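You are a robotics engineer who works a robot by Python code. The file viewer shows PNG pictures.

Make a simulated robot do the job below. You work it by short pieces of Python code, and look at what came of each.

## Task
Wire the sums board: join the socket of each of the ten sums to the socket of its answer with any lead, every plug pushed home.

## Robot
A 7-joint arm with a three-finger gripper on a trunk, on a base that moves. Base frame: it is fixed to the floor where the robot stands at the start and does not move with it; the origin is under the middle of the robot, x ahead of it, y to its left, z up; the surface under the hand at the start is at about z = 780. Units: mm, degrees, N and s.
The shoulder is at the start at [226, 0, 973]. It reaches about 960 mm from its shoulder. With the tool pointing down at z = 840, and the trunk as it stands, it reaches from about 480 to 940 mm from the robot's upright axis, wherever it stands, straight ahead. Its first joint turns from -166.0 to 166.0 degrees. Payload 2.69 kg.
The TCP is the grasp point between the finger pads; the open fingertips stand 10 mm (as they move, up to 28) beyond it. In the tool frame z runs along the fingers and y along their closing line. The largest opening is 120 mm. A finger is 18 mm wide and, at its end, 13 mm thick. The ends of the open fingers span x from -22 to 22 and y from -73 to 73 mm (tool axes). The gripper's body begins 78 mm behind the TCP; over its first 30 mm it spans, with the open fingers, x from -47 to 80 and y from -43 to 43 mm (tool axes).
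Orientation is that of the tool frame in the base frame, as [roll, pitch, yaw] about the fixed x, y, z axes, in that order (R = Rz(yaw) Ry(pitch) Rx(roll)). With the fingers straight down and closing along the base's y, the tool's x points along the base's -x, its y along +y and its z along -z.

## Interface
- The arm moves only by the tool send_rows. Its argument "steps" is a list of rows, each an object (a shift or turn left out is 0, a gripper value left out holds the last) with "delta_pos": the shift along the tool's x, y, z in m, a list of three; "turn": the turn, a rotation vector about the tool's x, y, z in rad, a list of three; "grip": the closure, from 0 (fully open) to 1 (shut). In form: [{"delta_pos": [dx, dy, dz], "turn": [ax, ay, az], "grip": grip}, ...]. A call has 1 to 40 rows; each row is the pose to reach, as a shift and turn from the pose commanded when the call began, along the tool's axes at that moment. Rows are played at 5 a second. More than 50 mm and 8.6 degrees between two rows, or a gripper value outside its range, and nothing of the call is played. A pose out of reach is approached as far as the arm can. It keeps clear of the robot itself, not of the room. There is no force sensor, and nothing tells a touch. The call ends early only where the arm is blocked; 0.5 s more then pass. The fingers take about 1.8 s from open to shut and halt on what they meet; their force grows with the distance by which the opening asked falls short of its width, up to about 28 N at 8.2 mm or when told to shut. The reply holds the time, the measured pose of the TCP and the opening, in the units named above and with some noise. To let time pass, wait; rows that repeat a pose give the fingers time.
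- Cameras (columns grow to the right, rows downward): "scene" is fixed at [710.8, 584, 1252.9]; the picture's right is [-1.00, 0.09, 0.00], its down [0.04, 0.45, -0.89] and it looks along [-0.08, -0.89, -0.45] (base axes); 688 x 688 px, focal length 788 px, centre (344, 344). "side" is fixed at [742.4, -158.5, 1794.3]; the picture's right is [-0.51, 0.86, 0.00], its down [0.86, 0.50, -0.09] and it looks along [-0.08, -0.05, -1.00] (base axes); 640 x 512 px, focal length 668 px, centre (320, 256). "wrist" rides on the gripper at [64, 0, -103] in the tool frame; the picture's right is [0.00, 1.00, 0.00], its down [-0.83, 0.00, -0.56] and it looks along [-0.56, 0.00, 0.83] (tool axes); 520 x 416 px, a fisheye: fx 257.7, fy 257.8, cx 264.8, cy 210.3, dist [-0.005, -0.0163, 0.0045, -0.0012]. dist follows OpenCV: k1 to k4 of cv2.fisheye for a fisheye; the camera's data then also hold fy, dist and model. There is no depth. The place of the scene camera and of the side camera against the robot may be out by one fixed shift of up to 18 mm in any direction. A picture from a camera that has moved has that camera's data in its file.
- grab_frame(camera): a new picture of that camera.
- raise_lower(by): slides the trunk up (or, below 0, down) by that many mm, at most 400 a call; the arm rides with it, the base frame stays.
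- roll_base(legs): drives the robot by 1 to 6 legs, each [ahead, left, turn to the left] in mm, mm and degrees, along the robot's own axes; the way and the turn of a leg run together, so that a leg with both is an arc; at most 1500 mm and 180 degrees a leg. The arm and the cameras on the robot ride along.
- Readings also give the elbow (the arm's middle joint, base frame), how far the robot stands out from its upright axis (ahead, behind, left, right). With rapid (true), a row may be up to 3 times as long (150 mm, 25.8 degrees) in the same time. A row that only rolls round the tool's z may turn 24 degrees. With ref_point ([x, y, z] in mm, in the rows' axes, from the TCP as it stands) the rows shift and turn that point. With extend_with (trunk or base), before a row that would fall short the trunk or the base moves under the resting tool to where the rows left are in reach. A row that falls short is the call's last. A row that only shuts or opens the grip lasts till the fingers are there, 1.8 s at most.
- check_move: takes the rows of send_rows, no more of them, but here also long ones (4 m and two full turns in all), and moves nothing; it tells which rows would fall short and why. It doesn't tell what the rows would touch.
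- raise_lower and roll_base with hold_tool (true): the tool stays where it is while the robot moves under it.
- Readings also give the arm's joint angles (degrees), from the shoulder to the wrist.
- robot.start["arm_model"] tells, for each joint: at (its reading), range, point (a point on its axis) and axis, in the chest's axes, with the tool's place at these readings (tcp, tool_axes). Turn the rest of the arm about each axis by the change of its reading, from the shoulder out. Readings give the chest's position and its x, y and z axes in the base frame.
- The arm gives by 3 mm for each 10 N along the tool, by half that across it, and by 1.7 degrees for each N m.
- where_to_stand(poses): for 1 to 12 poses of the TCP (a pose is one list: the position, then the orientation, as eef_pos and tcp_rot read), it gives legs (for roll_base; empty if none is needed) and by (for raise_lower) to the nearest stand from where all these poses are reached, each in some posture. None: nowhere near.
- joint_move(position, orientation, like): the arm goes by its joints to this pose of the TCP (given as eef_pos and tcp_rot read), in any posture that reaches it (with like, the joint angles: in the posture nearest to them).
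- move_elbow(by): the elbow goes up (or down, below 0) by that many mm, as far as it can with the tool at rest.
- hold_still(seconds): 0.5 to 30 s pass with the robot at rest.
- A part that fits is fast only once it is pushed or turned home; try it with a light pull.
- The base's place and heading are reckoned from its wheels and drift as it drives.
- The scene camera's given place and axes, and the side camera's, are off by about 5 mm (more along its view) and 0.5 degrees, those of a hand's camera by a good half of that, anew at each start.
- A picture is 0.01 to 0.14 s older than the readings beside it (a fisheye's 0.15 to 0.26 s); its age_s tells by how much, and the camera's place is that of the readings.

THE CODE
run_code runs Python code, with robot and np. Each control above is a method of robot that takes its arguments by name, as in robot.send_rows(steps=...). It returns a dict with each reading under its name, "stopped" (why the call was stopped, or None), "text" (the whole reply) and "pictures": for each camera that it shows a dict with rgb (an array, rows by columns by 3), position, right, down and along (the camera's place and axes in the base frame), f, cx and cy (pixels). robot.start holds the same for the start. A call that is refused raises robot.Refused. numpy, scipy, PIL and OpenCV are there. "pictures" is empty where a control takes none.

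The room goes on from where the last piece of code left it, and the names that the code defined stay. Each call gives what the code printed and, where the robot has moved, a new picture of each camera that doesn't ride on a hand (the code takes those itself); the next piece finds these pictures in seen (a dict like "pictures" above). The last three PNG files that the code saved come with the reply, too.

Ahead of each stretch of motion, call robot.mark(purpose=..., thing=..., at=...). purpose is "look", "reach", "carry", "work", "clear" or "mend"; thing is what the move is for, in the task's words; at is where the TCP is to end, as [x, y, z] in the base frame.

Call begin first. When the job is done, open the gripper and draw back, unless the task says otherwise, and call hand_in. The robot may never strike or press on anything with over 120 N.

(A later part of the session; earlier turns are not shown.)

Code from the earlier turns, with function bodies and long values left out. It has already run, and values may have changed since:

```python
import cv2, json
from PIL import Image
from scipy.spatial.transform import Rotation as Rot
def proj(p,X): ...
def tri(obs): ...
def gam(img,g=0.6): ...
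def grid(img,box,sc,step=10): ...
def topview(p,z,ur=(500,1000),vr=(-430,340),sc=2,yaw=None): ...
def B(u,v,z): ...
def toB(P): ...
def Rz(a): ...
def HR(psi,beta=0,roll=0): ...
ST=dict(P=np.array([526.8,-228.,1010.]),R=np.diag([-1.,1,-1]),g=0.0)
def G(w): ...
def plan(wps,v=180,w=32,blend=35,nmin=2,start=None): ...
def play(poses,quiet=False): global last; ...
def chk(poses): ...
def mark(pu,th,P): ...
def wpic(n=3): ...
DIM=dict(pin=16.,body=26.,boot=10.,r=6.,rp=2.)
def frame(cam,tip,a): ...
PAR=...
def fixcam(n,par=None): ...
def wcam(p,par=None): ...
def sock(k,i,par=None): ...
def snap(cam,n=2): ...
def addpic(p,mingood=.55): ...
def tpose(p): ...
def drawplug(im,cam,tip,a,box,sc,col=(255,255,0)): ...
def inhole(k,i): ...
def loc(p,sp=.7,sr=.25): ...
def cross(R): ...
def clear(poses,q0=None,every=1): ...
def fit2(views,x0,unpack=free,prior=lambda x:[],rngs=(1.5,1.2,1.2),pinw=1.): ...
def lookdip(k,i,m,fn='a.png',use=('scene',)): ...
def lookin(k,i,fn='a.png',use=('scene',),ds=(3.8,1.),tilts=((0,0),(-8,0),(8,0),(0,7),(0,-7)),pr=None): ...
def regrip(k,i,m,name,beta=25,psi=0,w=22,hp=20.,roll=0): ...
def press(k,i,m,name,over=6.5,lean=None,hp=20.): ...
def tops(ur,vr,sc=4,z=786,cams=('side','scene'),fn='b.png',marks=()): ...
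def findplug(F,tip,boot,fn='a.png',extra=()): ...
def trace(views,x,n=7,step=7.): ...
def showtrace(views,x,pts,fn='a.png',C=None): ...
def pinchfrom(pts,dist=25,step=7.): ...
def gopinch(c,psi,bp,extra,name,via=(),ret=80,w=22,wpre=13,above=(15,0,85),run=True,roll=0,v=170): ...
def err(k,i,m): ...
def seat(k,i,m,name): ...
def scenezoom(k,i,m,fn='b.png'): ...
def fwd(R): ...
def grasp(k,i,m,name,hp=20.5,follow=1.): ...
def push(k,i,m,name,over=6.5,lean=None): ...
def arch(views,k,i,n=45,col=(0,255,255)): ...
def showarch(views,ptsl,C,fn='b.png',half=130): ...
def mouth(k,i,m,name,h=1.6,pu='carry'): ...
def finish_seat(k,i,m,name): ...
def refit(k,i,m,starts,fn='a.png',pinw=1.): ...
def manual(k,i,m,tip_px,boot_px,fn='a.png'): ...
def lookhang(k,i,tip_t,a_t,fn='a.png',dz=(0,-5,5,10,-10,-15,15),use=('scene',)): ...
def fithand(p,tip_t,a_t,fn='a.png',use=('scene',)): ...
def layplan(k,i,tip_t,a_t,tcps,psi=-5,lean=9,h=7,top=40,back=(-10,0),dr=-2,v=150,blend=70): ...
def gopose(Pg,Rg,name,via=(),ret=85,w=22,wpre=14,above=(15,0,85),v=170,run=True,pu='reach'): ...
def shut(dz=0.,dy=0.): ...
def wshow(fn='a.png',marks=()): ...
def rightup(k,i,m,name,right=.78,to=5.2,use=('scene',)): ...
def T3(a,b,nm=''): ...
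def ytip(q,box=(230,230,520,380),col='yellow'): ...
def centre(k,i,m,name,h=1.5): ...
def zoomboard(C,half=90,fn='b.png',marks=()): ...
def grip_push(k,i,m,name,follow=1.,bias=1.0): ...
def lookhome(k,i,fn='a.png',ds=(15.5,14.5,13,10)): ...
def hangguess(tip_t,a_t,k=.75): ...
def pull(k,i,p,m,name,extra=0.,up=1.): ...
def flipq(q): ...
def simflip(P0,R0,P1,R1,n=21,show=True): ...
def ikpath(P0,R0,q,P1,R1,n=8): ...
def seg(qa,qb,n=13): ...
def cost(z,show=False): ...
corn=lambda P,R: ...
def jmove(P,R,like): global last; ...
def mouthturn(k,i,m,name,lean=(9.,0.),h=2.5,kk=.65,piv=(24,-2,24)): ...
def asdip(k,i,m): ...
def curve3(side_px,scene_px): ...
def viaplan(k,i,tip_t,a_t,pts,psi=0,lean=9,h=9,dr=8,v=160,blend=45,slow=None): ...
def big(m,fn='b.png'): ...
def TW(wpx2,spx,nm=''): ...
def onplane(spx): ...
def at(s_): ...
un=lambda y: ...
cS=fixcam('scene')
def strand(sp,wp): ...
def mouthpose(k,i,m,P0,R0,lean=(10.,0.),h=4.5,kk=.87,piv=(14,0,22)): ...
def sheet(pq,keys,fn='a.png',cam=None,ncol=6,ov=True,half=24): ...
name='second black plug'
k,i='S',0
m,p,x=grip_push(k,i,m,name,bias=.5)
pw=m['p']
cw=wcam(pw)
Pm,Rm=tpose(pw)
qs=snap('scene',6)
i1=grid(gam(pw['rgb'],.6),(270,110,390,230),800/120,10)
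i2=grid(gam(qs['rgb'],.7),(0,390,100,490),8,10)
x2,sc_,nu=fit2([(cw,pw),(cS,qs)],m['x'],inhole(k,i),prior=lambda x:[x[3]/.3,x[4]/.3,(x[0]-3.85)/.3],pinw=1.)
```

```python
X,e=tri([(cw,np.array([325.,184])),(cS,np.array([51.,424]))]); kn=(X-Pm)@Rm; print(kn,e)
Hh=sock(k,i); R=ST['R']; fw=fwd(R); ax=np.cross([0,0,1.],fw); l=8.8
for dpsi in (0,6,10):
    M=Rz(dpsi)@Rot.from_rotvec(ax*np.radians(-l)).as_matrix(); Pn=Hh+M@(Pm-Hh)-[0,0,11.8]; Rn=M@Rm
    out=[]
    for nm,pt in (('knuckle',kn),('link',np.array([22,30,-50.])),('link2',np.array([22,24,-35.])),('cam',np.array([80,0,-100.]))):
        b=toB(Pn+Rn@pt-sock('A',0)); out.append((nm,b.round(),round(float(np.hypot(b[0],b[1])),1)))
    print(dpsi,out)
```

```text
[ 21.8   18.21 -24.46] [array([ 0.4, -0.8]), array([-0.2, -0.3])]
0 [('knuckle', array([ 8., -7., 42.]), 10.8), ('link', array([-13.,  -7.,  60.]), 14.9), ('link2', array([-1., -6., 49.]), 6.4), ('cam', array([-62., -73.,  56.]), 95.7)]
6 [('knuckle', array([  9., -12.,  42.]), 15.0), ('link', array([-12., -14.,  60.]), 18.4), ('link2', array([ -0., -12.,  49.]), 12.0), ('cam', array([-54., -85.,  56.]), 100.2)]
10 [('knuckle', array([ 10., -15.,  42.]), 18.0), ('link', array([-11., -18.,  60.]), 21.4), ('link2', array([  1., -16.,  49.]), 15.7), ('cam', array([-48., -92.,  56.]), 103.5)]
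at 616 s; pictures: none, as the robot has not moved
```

```python
def push2(k,i,m,name,over=7.,lean=0,dpsi=0):
    Hh=sock(k,i); Pm,Rm=tpose(m['p']); R=ST['R']; fw=fwd(R); P=ST['P'].copy(); l=lean
    gap=DIM['pin']-m['x'][0]-.4; Hc=Hh+(P-Pm)-[0,0,1.5]; ax=np.cross([0,0,1.],fw); tot=gap+over; ps=[]
    dy=R[:,1]*(((Hh-Pm)@Rm)[1]+.3)*.7
    for f,fl in ((.01,.3),(.04,.72),(.1,1),(.32,1),(.54,1),(.74,1),(.9,1),(1,1),(1,1)):
        M=Rz(dpsi*fl)@Rot.from_rotvec(ax*np.radians(-l*fl)).as_matrix(); dd=tot*f; defl=max(min(dd*.3,2.5),dd-gap)
        ps.append((Hc+M@(P-Hc)+dy-[0,0,dd]-cross(M@R)*defl,M@R,G(4)))
    print(chk(ps)); clear(ps)
    mark('work','press home '+name,ps[-1][0]); play(ps)
    return lookhome(k,i)
p,x=push2(k,i,m,name,lean=8.9,dpsi=6); scenezoom(k,i,dict(m,t=inhole(k,i)([15.5,0,0,0,0])[0],a=np.array([0,0,1.])))
```

```text
every row is in reach
clearance {'side': (445, 'wrist'), 'back': (13, 'hand'), 'table': (38, 'hand')} q end [-32.  95.  88.  85. -52. -83. -78.] ik err 0.0
t 617.7 n 9 cmdB [923.44 198.35 852.62] errB [-1.21  0.34  7.18] rot [ 0.35 -0.1   0.01] w 11.9 q [-32.  96.  88.  84. -53. -83. -78.] chest z 965.8
loc 1 [ 0.14 -1.77  1.78 -0.03  0.    0.01] 0.0
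hand vs cmd [ 0.06 -1.9   6.24] hole in tool [19.99  1.22 33.94]
GAP -0.57 [-0.39 -1.32] 11.2
at 618 s; pictures: scene, side, a.png, b.png
```

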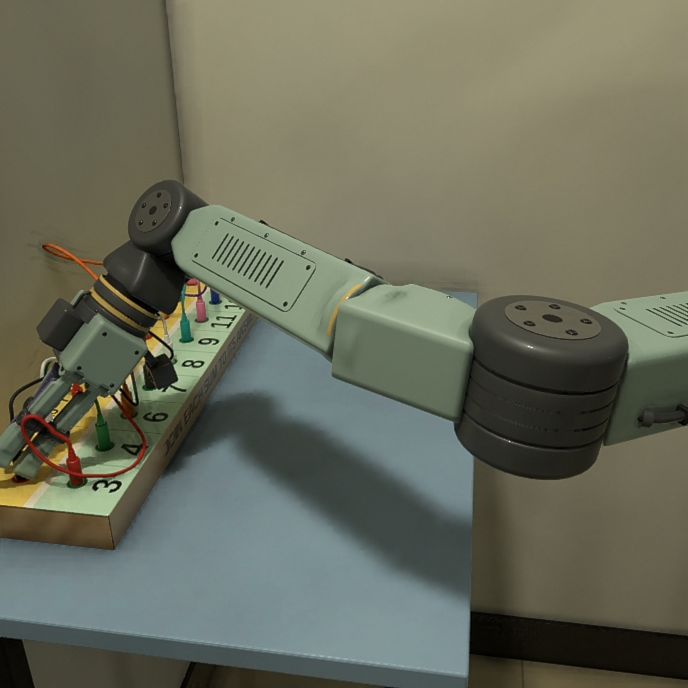

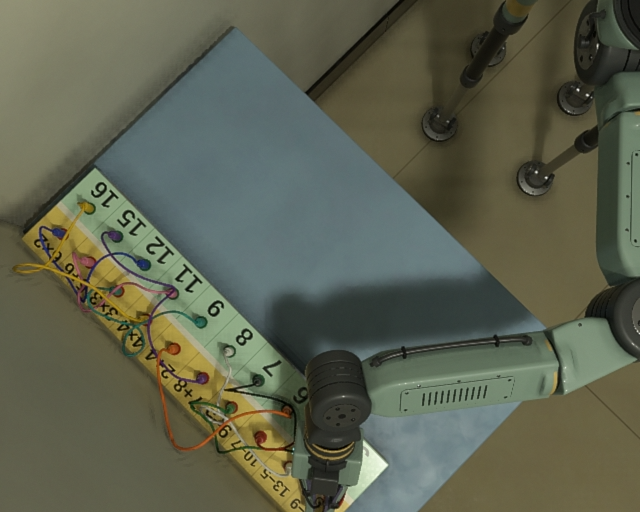

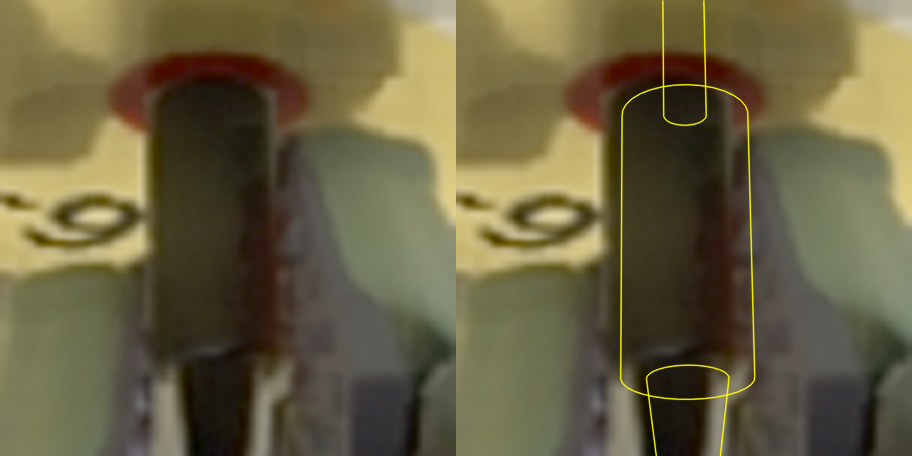

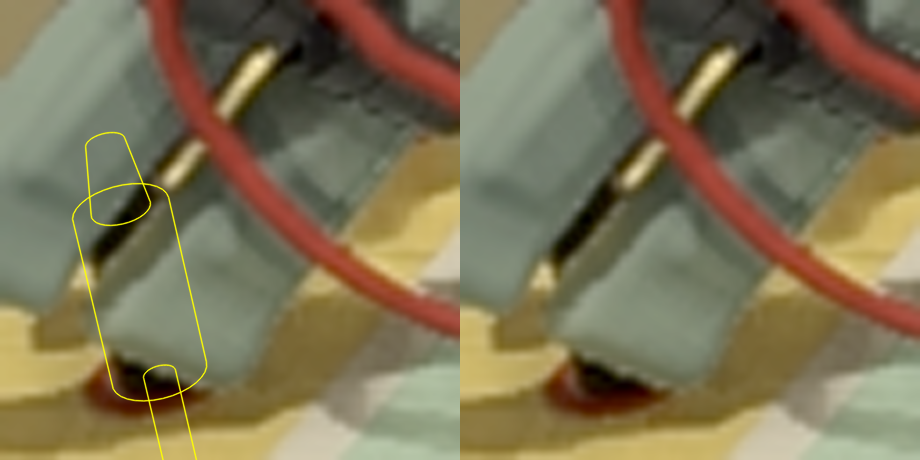

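```python
PAR['e%d'%p['id']]=np.r_[0,0,1.8,0,0,0]; print(toB(tpose(p)[0]-ST['P']))
p,x=pull(k,i,p,m,name,extra=1.5,up=1.6)
```

```text
[-0.52 -0.21  6.26]
t 618.9 n 5 cmdB [922.23 197.75 859.61] errB [ 0.25  1.52 -0.41] rot [0.41 0.06 0.04] w 11.9 q [-32.  96.  87.  84. -53. -83. -78.] chest z 964.6
loc 1 [-0.51 -0.56 -0.13 -0.    0.   -0.01] 0.0
hand vs cmd [ 0.21 -0.11 -0.4 ] hole in tool [20.1  -0.44 34.29]
GAP -0.18 [0.06 0.12] 12.1
at 619 s; pictures: scene, side, a.png
```

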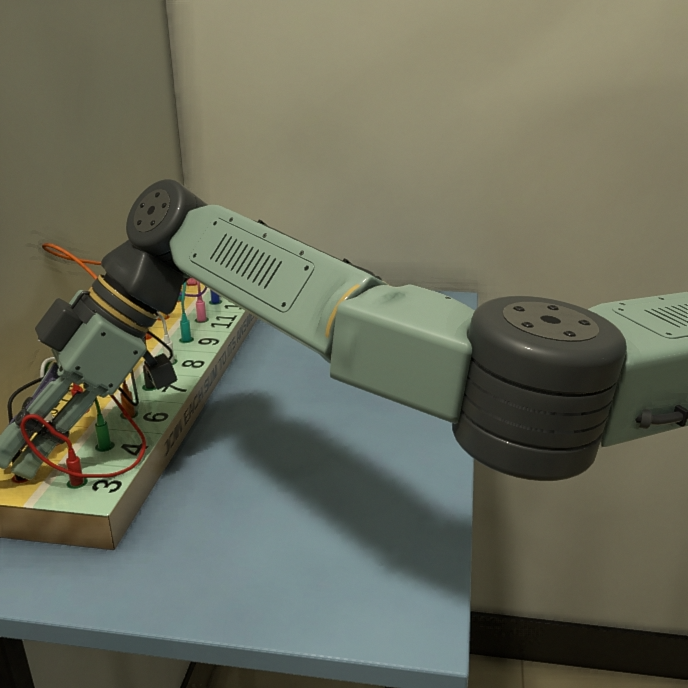

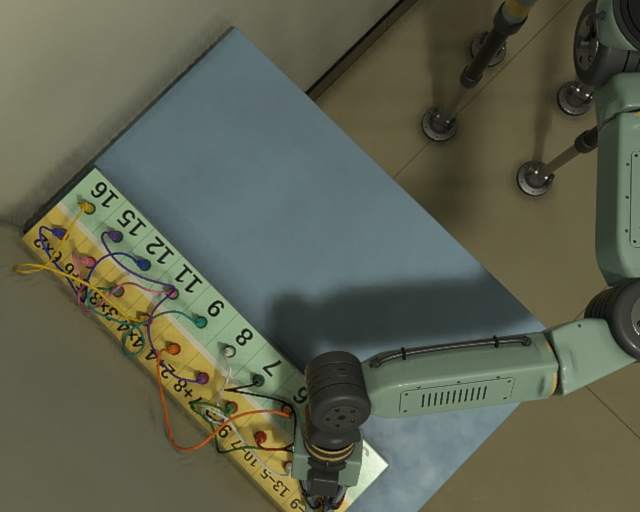

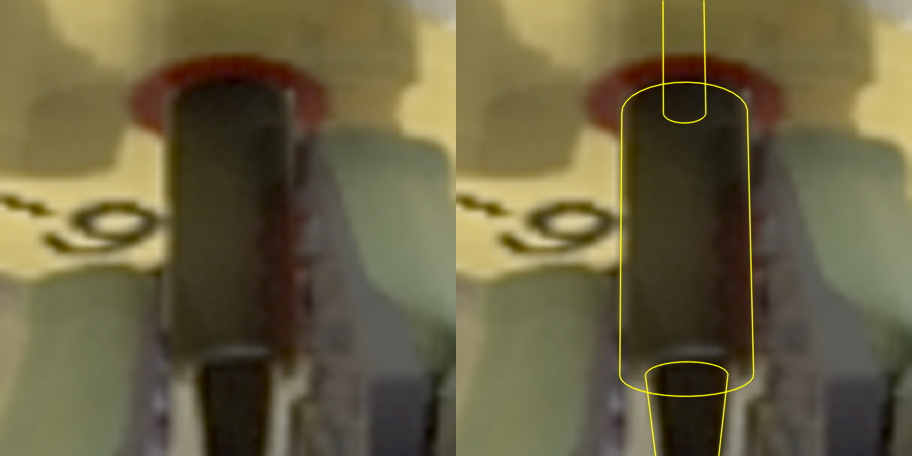

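```python
P=ST['P'].copy(); R=ST['R']; up=np.array([0,0,1.])+cross(R)
mark('work','light pull on '+name,P+up*1.3); play([(P+up*1.3,R,G(4))])
p,x=lookhome(k,i)
```

```text
t 619.3 n 1 cmdB [921.9  197.49 860.91] errB [ 0.59  1.79 -1.71] rot [0.23 0.05 0.01] w 11.9 q [-32.  96.  87.  84. -53. -83. -78.] chest z 964.7
loc 2 [-0.18 -0.53 -0.41  0.08  0.01 -0.09] 0.01
hand vs cmd [ 0.76  0.18 -1.58] hole in tool [20.31 -0.32 34.26]
GAP -0.03 [0.01 0.05] 11.9
at 619 s; pictures: scene, side, a.png
```

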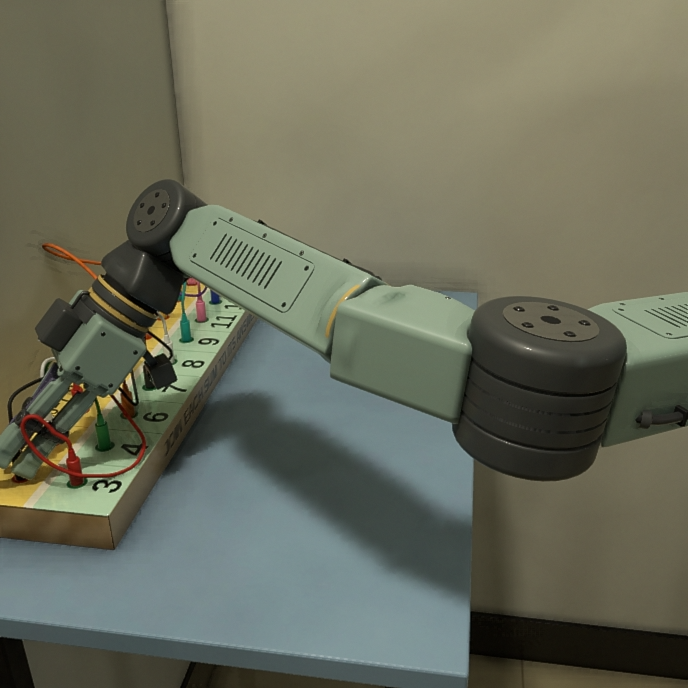

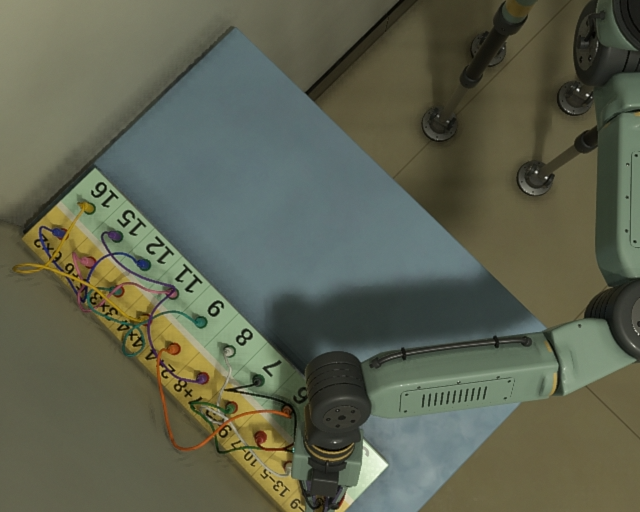

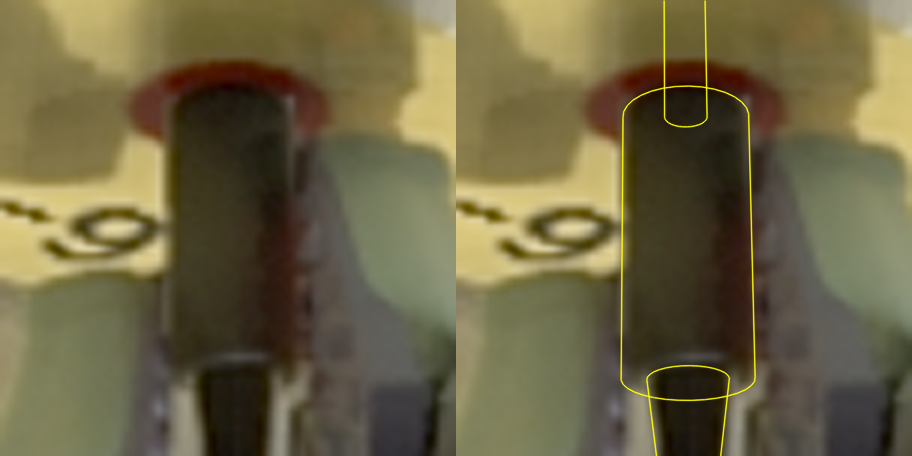

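```python
P=ST['P'].copy(); R=ST['R'].copy()
Pe=B(705,-10,985); Re=HR(-5,30)
first=[(P-[0,0,1.3],R,G(18))]
ps=first+plan([(P-R[:,2]*135,R,G(21)),(P-R[:,2]*175+B(-20,0,-5),HR(28,42),G(35)),(Pe,Re,0.)],v=150,blend=45,start=dict(P=P-[0,0,1.3],R=R,g=G(20)))
t_=chk(ps); print(len(ps),t_); clear(ps)
if t_.startswith('every'):
    mark('clear','sums board',Pe); play(ps)
    pw=wpic(5); addpic(pw); loc(pw,2,.3)
    Image.fromarray(cv2.resize(gam(pw['rgb'],.8),None,fx=3,fy=3,interpolation=cv2.INTER_CUBIC)).save('a.png')
    qs=snap('scene',10); qd=snap('side',10)
    Image.fromarray(cv2.resize(gam(qs['rgb'],.8)[170:530,0:300],None,fx=4,fy=4,interpolation=cv2.INTER_CUBIC)).save('b.png')
    im=topview(dict(fixcam('side'),rgb=gam(qd['rgb'],.8)),821,(800,1010),(-400,260),2.6); Image.fromarray(im).save('c.png')
```

```text
17 every row is in reach
clearance {'side': (348, 'hand'), 'back': (17, 'hand'), 'table': (45, 'hand')} q end [-37. 101.  61. 118. -87. -96. -62.] ik err 0.0
t 623.1 n 17 cmdB [705. -10. 985.] errB [ 2.38  1.   -1.3 ] rot [0.19 0.18 0.1 ] w 120.0 q [-37. 102.  62. 117. -87. -96. -62.] chest z 966.7
loc 8 [ 0.58  2.07 -1.19  0.04 -0.14  0.04] 0.08
at 623 s; pictures: scene, side, a.png, b.png, c.png
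```

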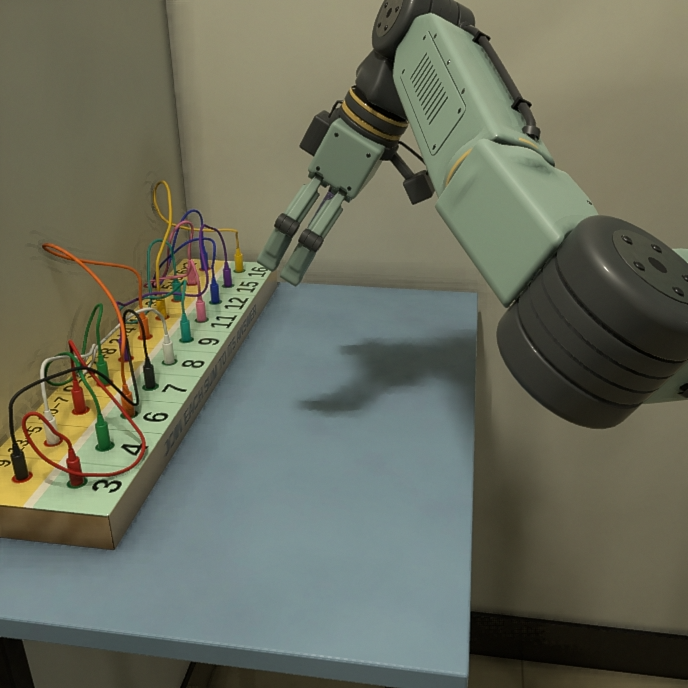

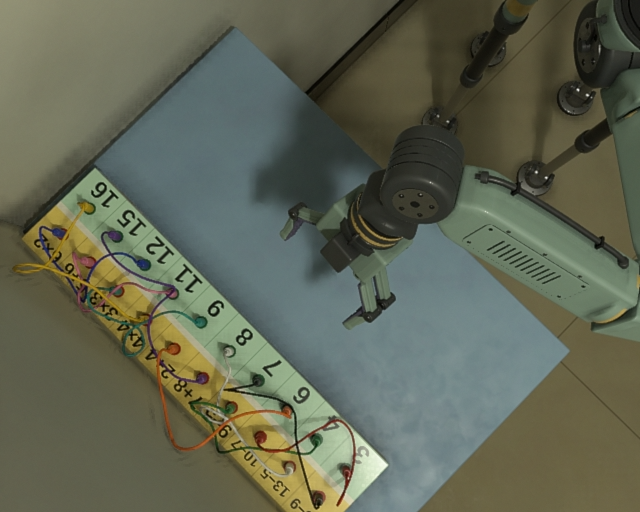

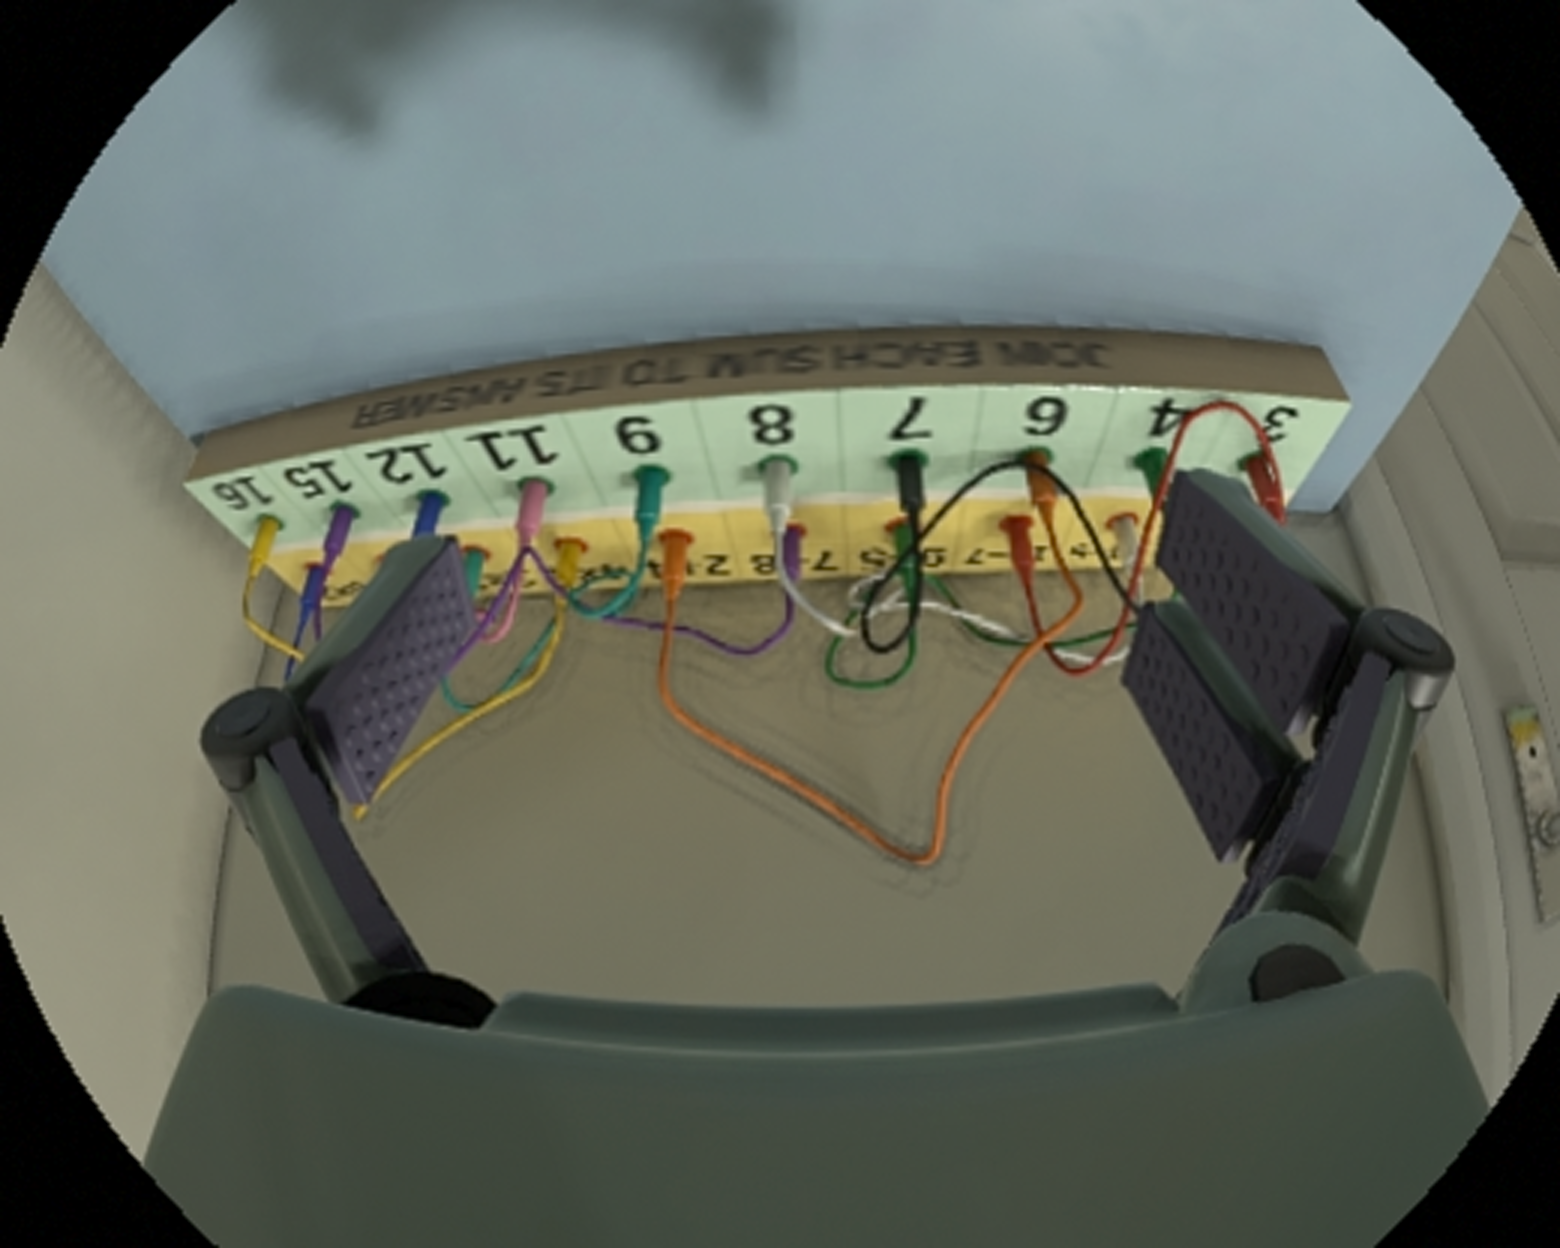

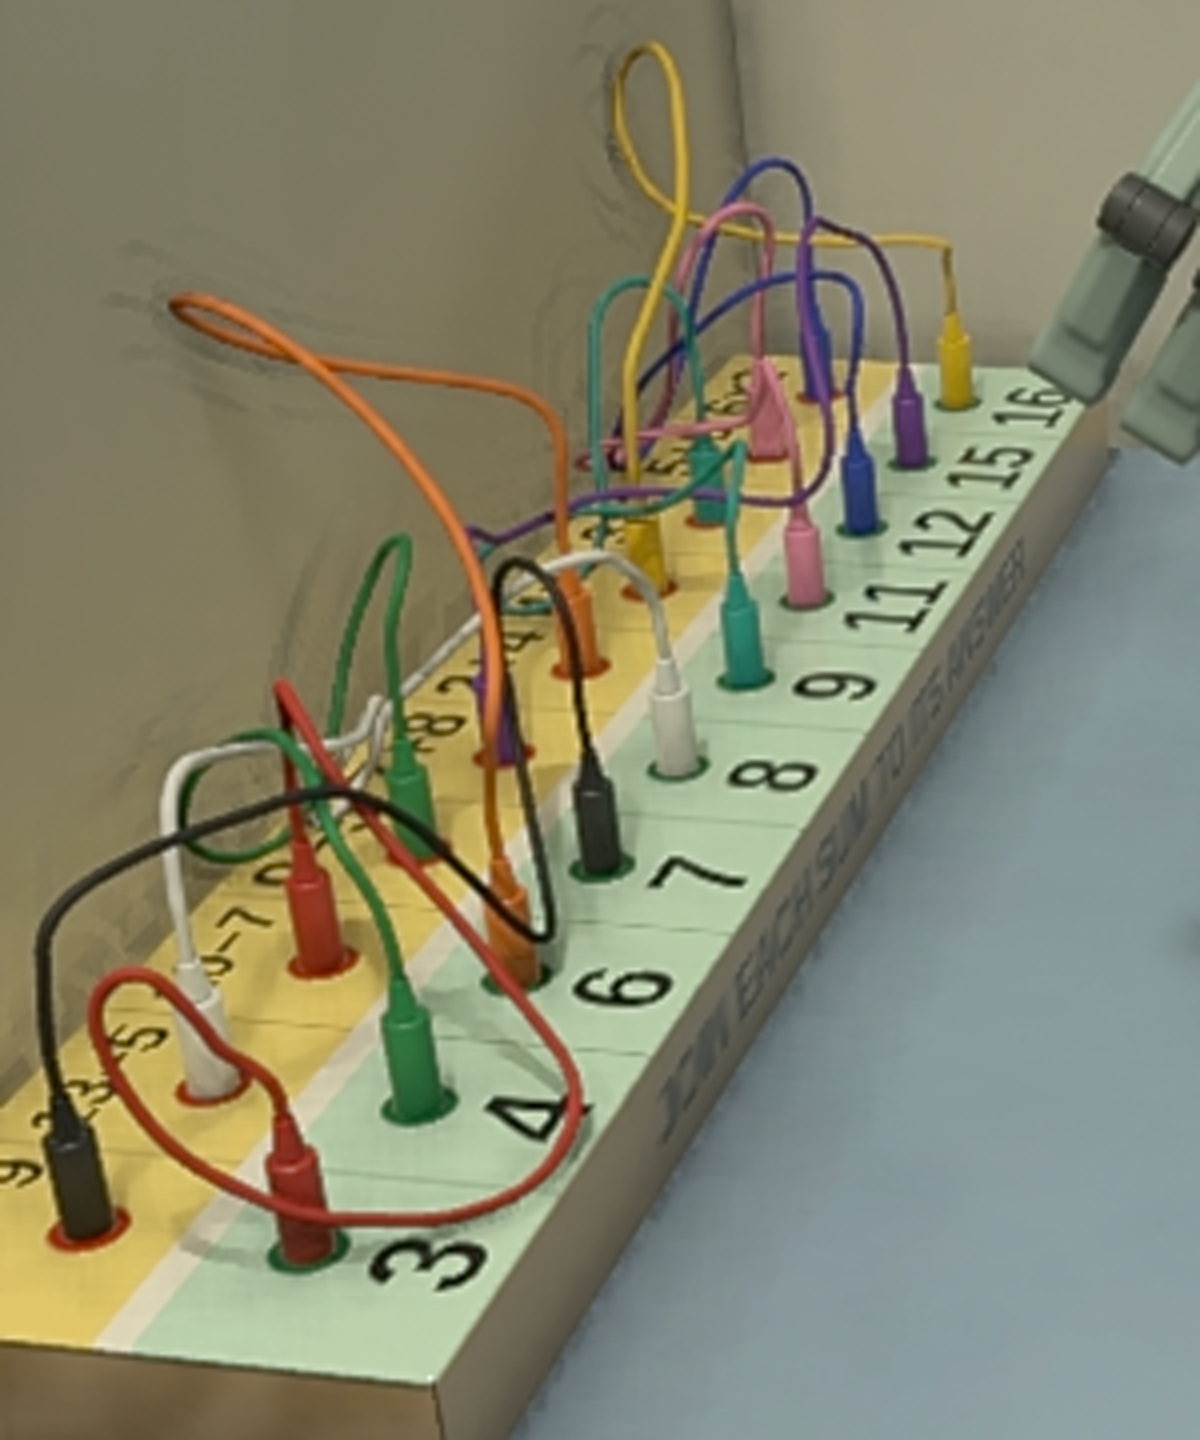

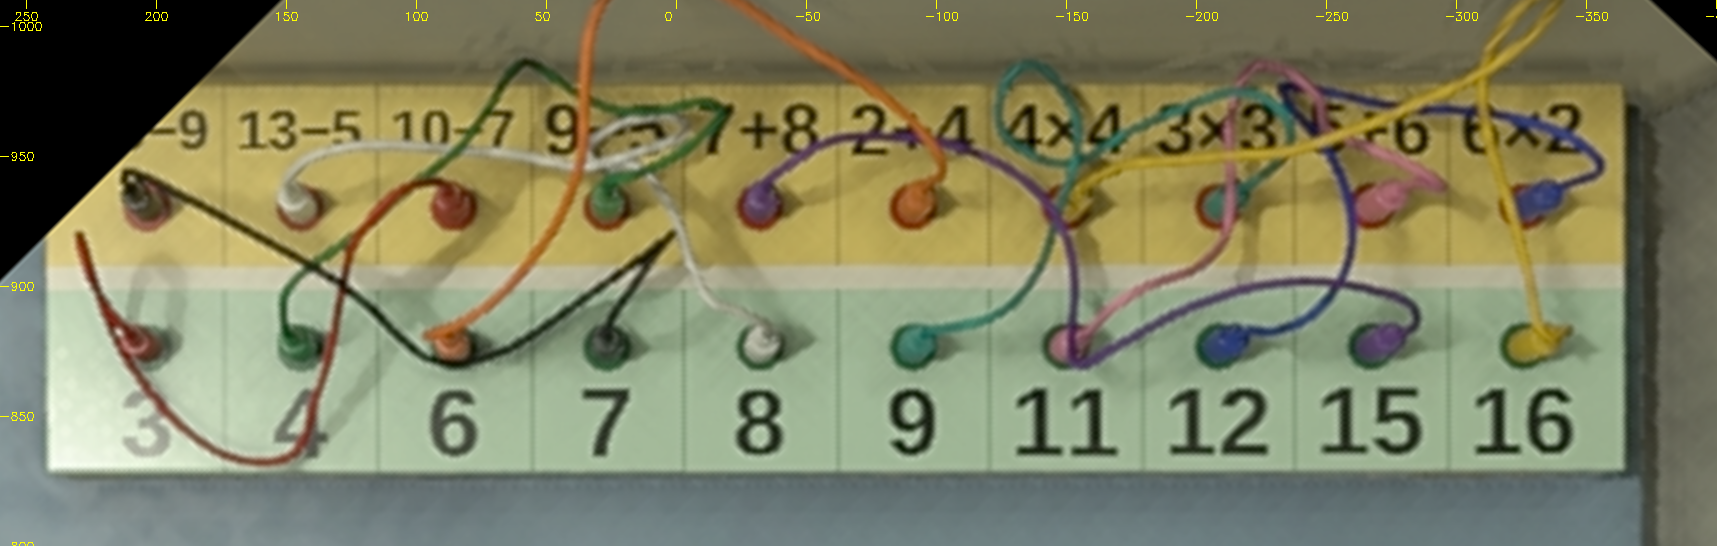

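```python
def sheet2(pq,cam,keys,fn,half=26,sz=190):
    rows=[]
    for kk in keys:
        t,a=inhole(*kk)([15.6,0,0,0,0]); C=sock(*kk)+[0,0,15]
        px=np.linalg.norm(proj(cam,C+frame(cam,t,a)[0])-proj(cam,C)); hh=int(half*px); hw=int(hh*.62); c_=proj(cam,C)[0].round().astype(int)
        x0=max(0,c_[0]-hw); box=np.array([x0,c_[1]-hh,x0+2*hw,c_[1]+hh]); s2=300/(2*hh)
        im=cv2.resize(gam(pq['rgb'],.7)[box[1]:box[3],box[0]:box[2]],None,fx=s2,fy=s2,interpolation=cv2.INTER_CUBIC); im2=im.copy(); drawplug(im2,cam,t,a,box,s2)
        cv2.putText(im,'%s%d'%kk,(5,20),0,.6,(255,255,255),2); rows.append(np.vstack([cv2.resize(im,(186,300)),cv2.resize(im2,(186,300))]))
    Image.fromarray(np.hstack(rows)).save(fn)
sheet2(qs,cS,[('A',j) for j in range(10)],'a.png'); sheet2(qs,cS,[('S',j) for j in range(10)],'b.png')
sheet2(pw,wcam(pw),[('S',3),('S',4),('S',5),('S',6),('S',9),('A',2),('A',3),('A',6),('A',8),('A',9)],'c.png')
```

```text
at 623 s; pictures: a.png, b.png, c.png
```

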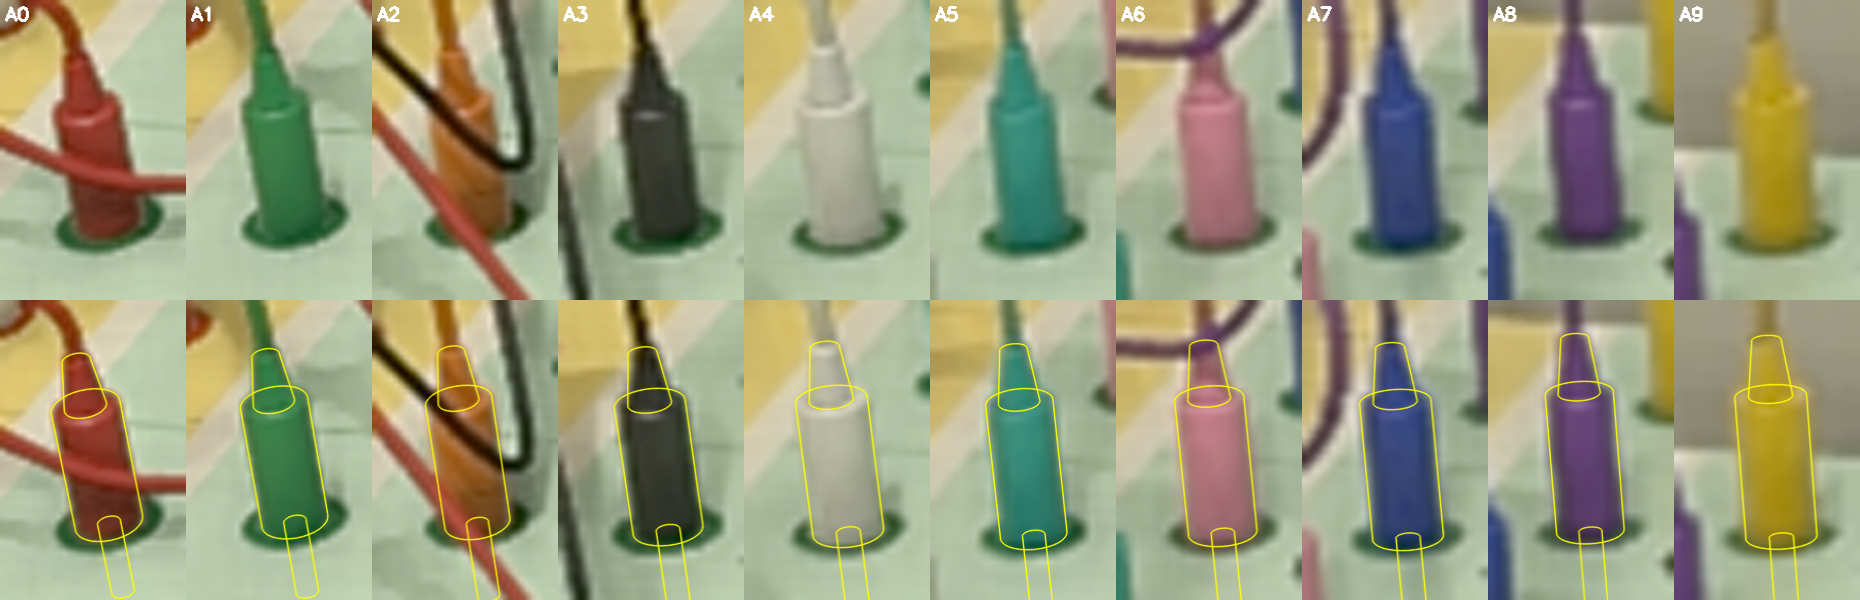

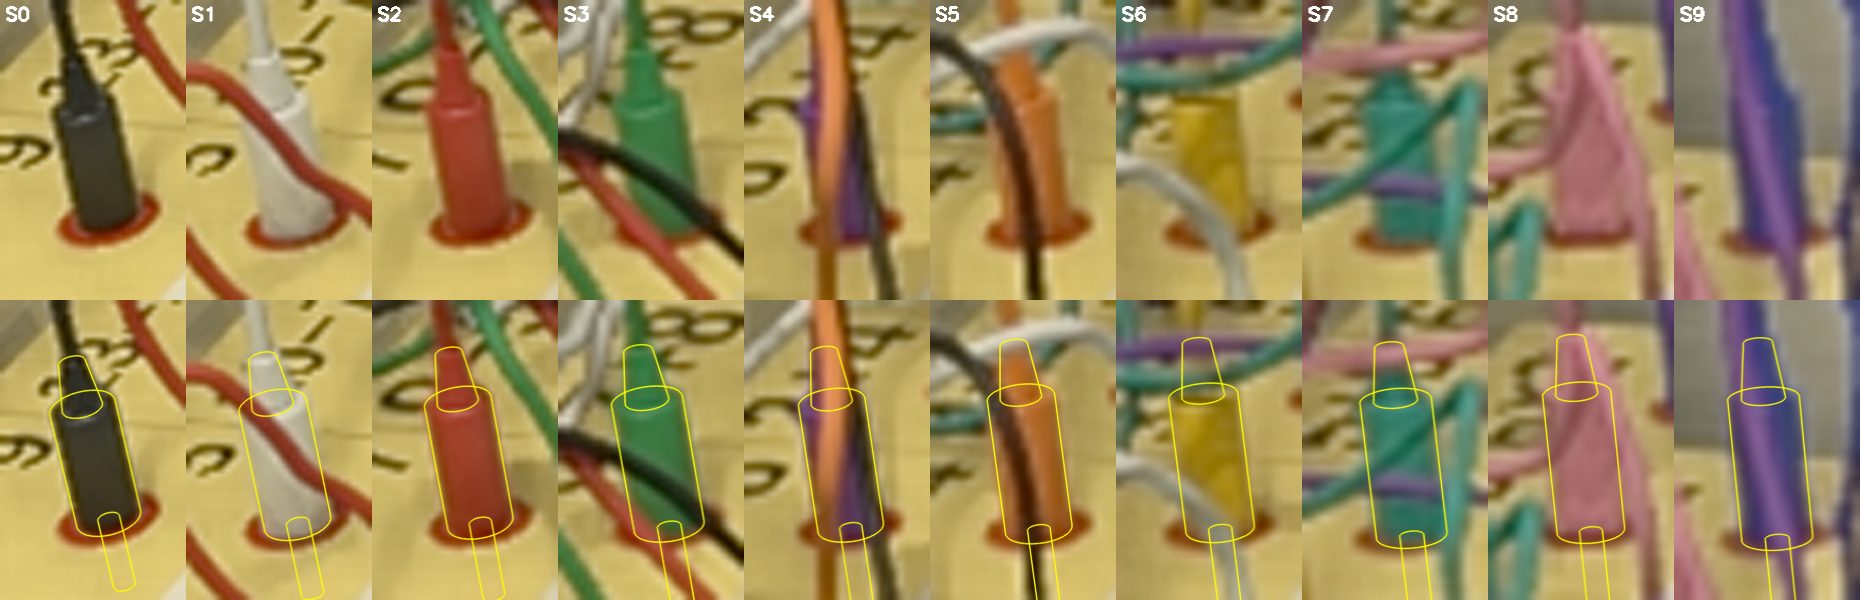

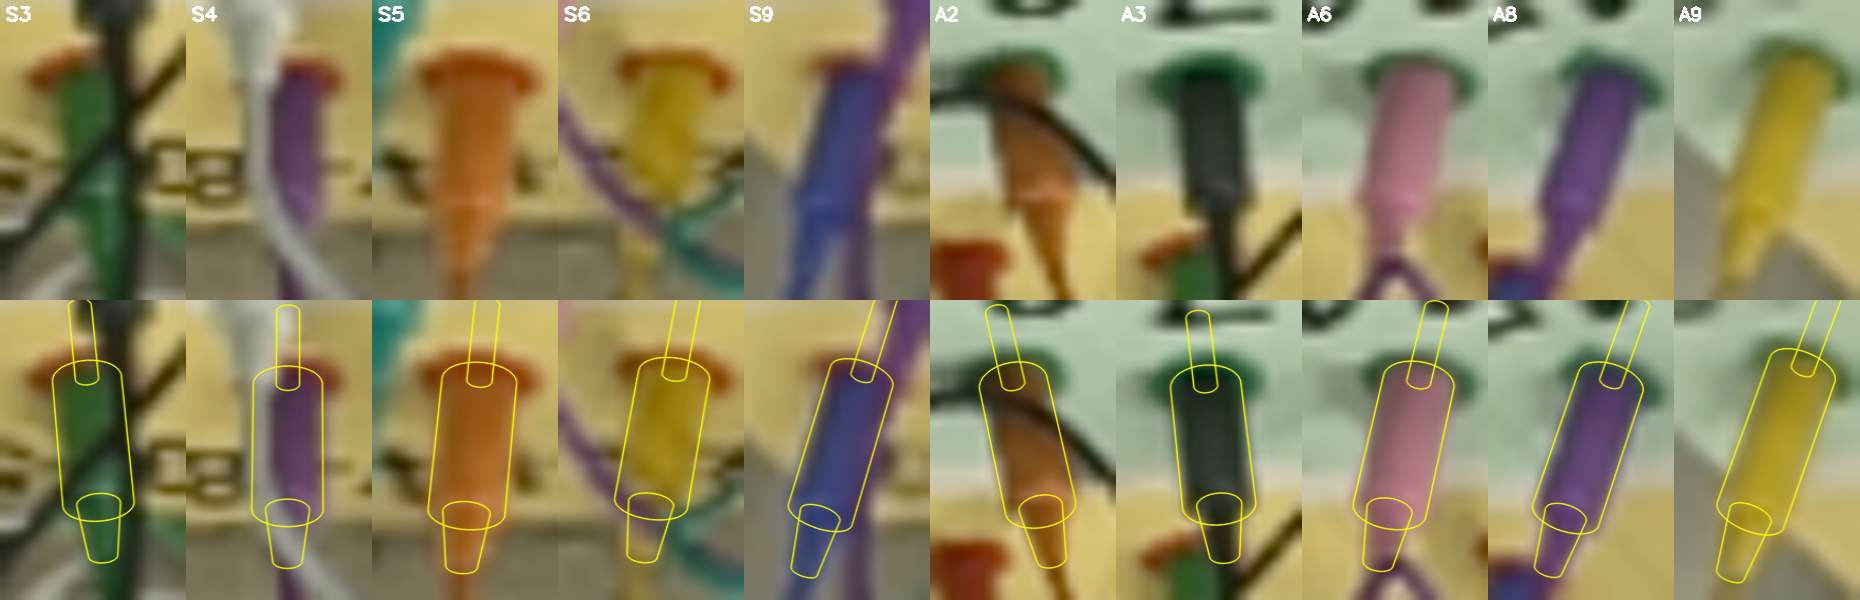

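Request:
hand_in()

```text
Handed in.
```

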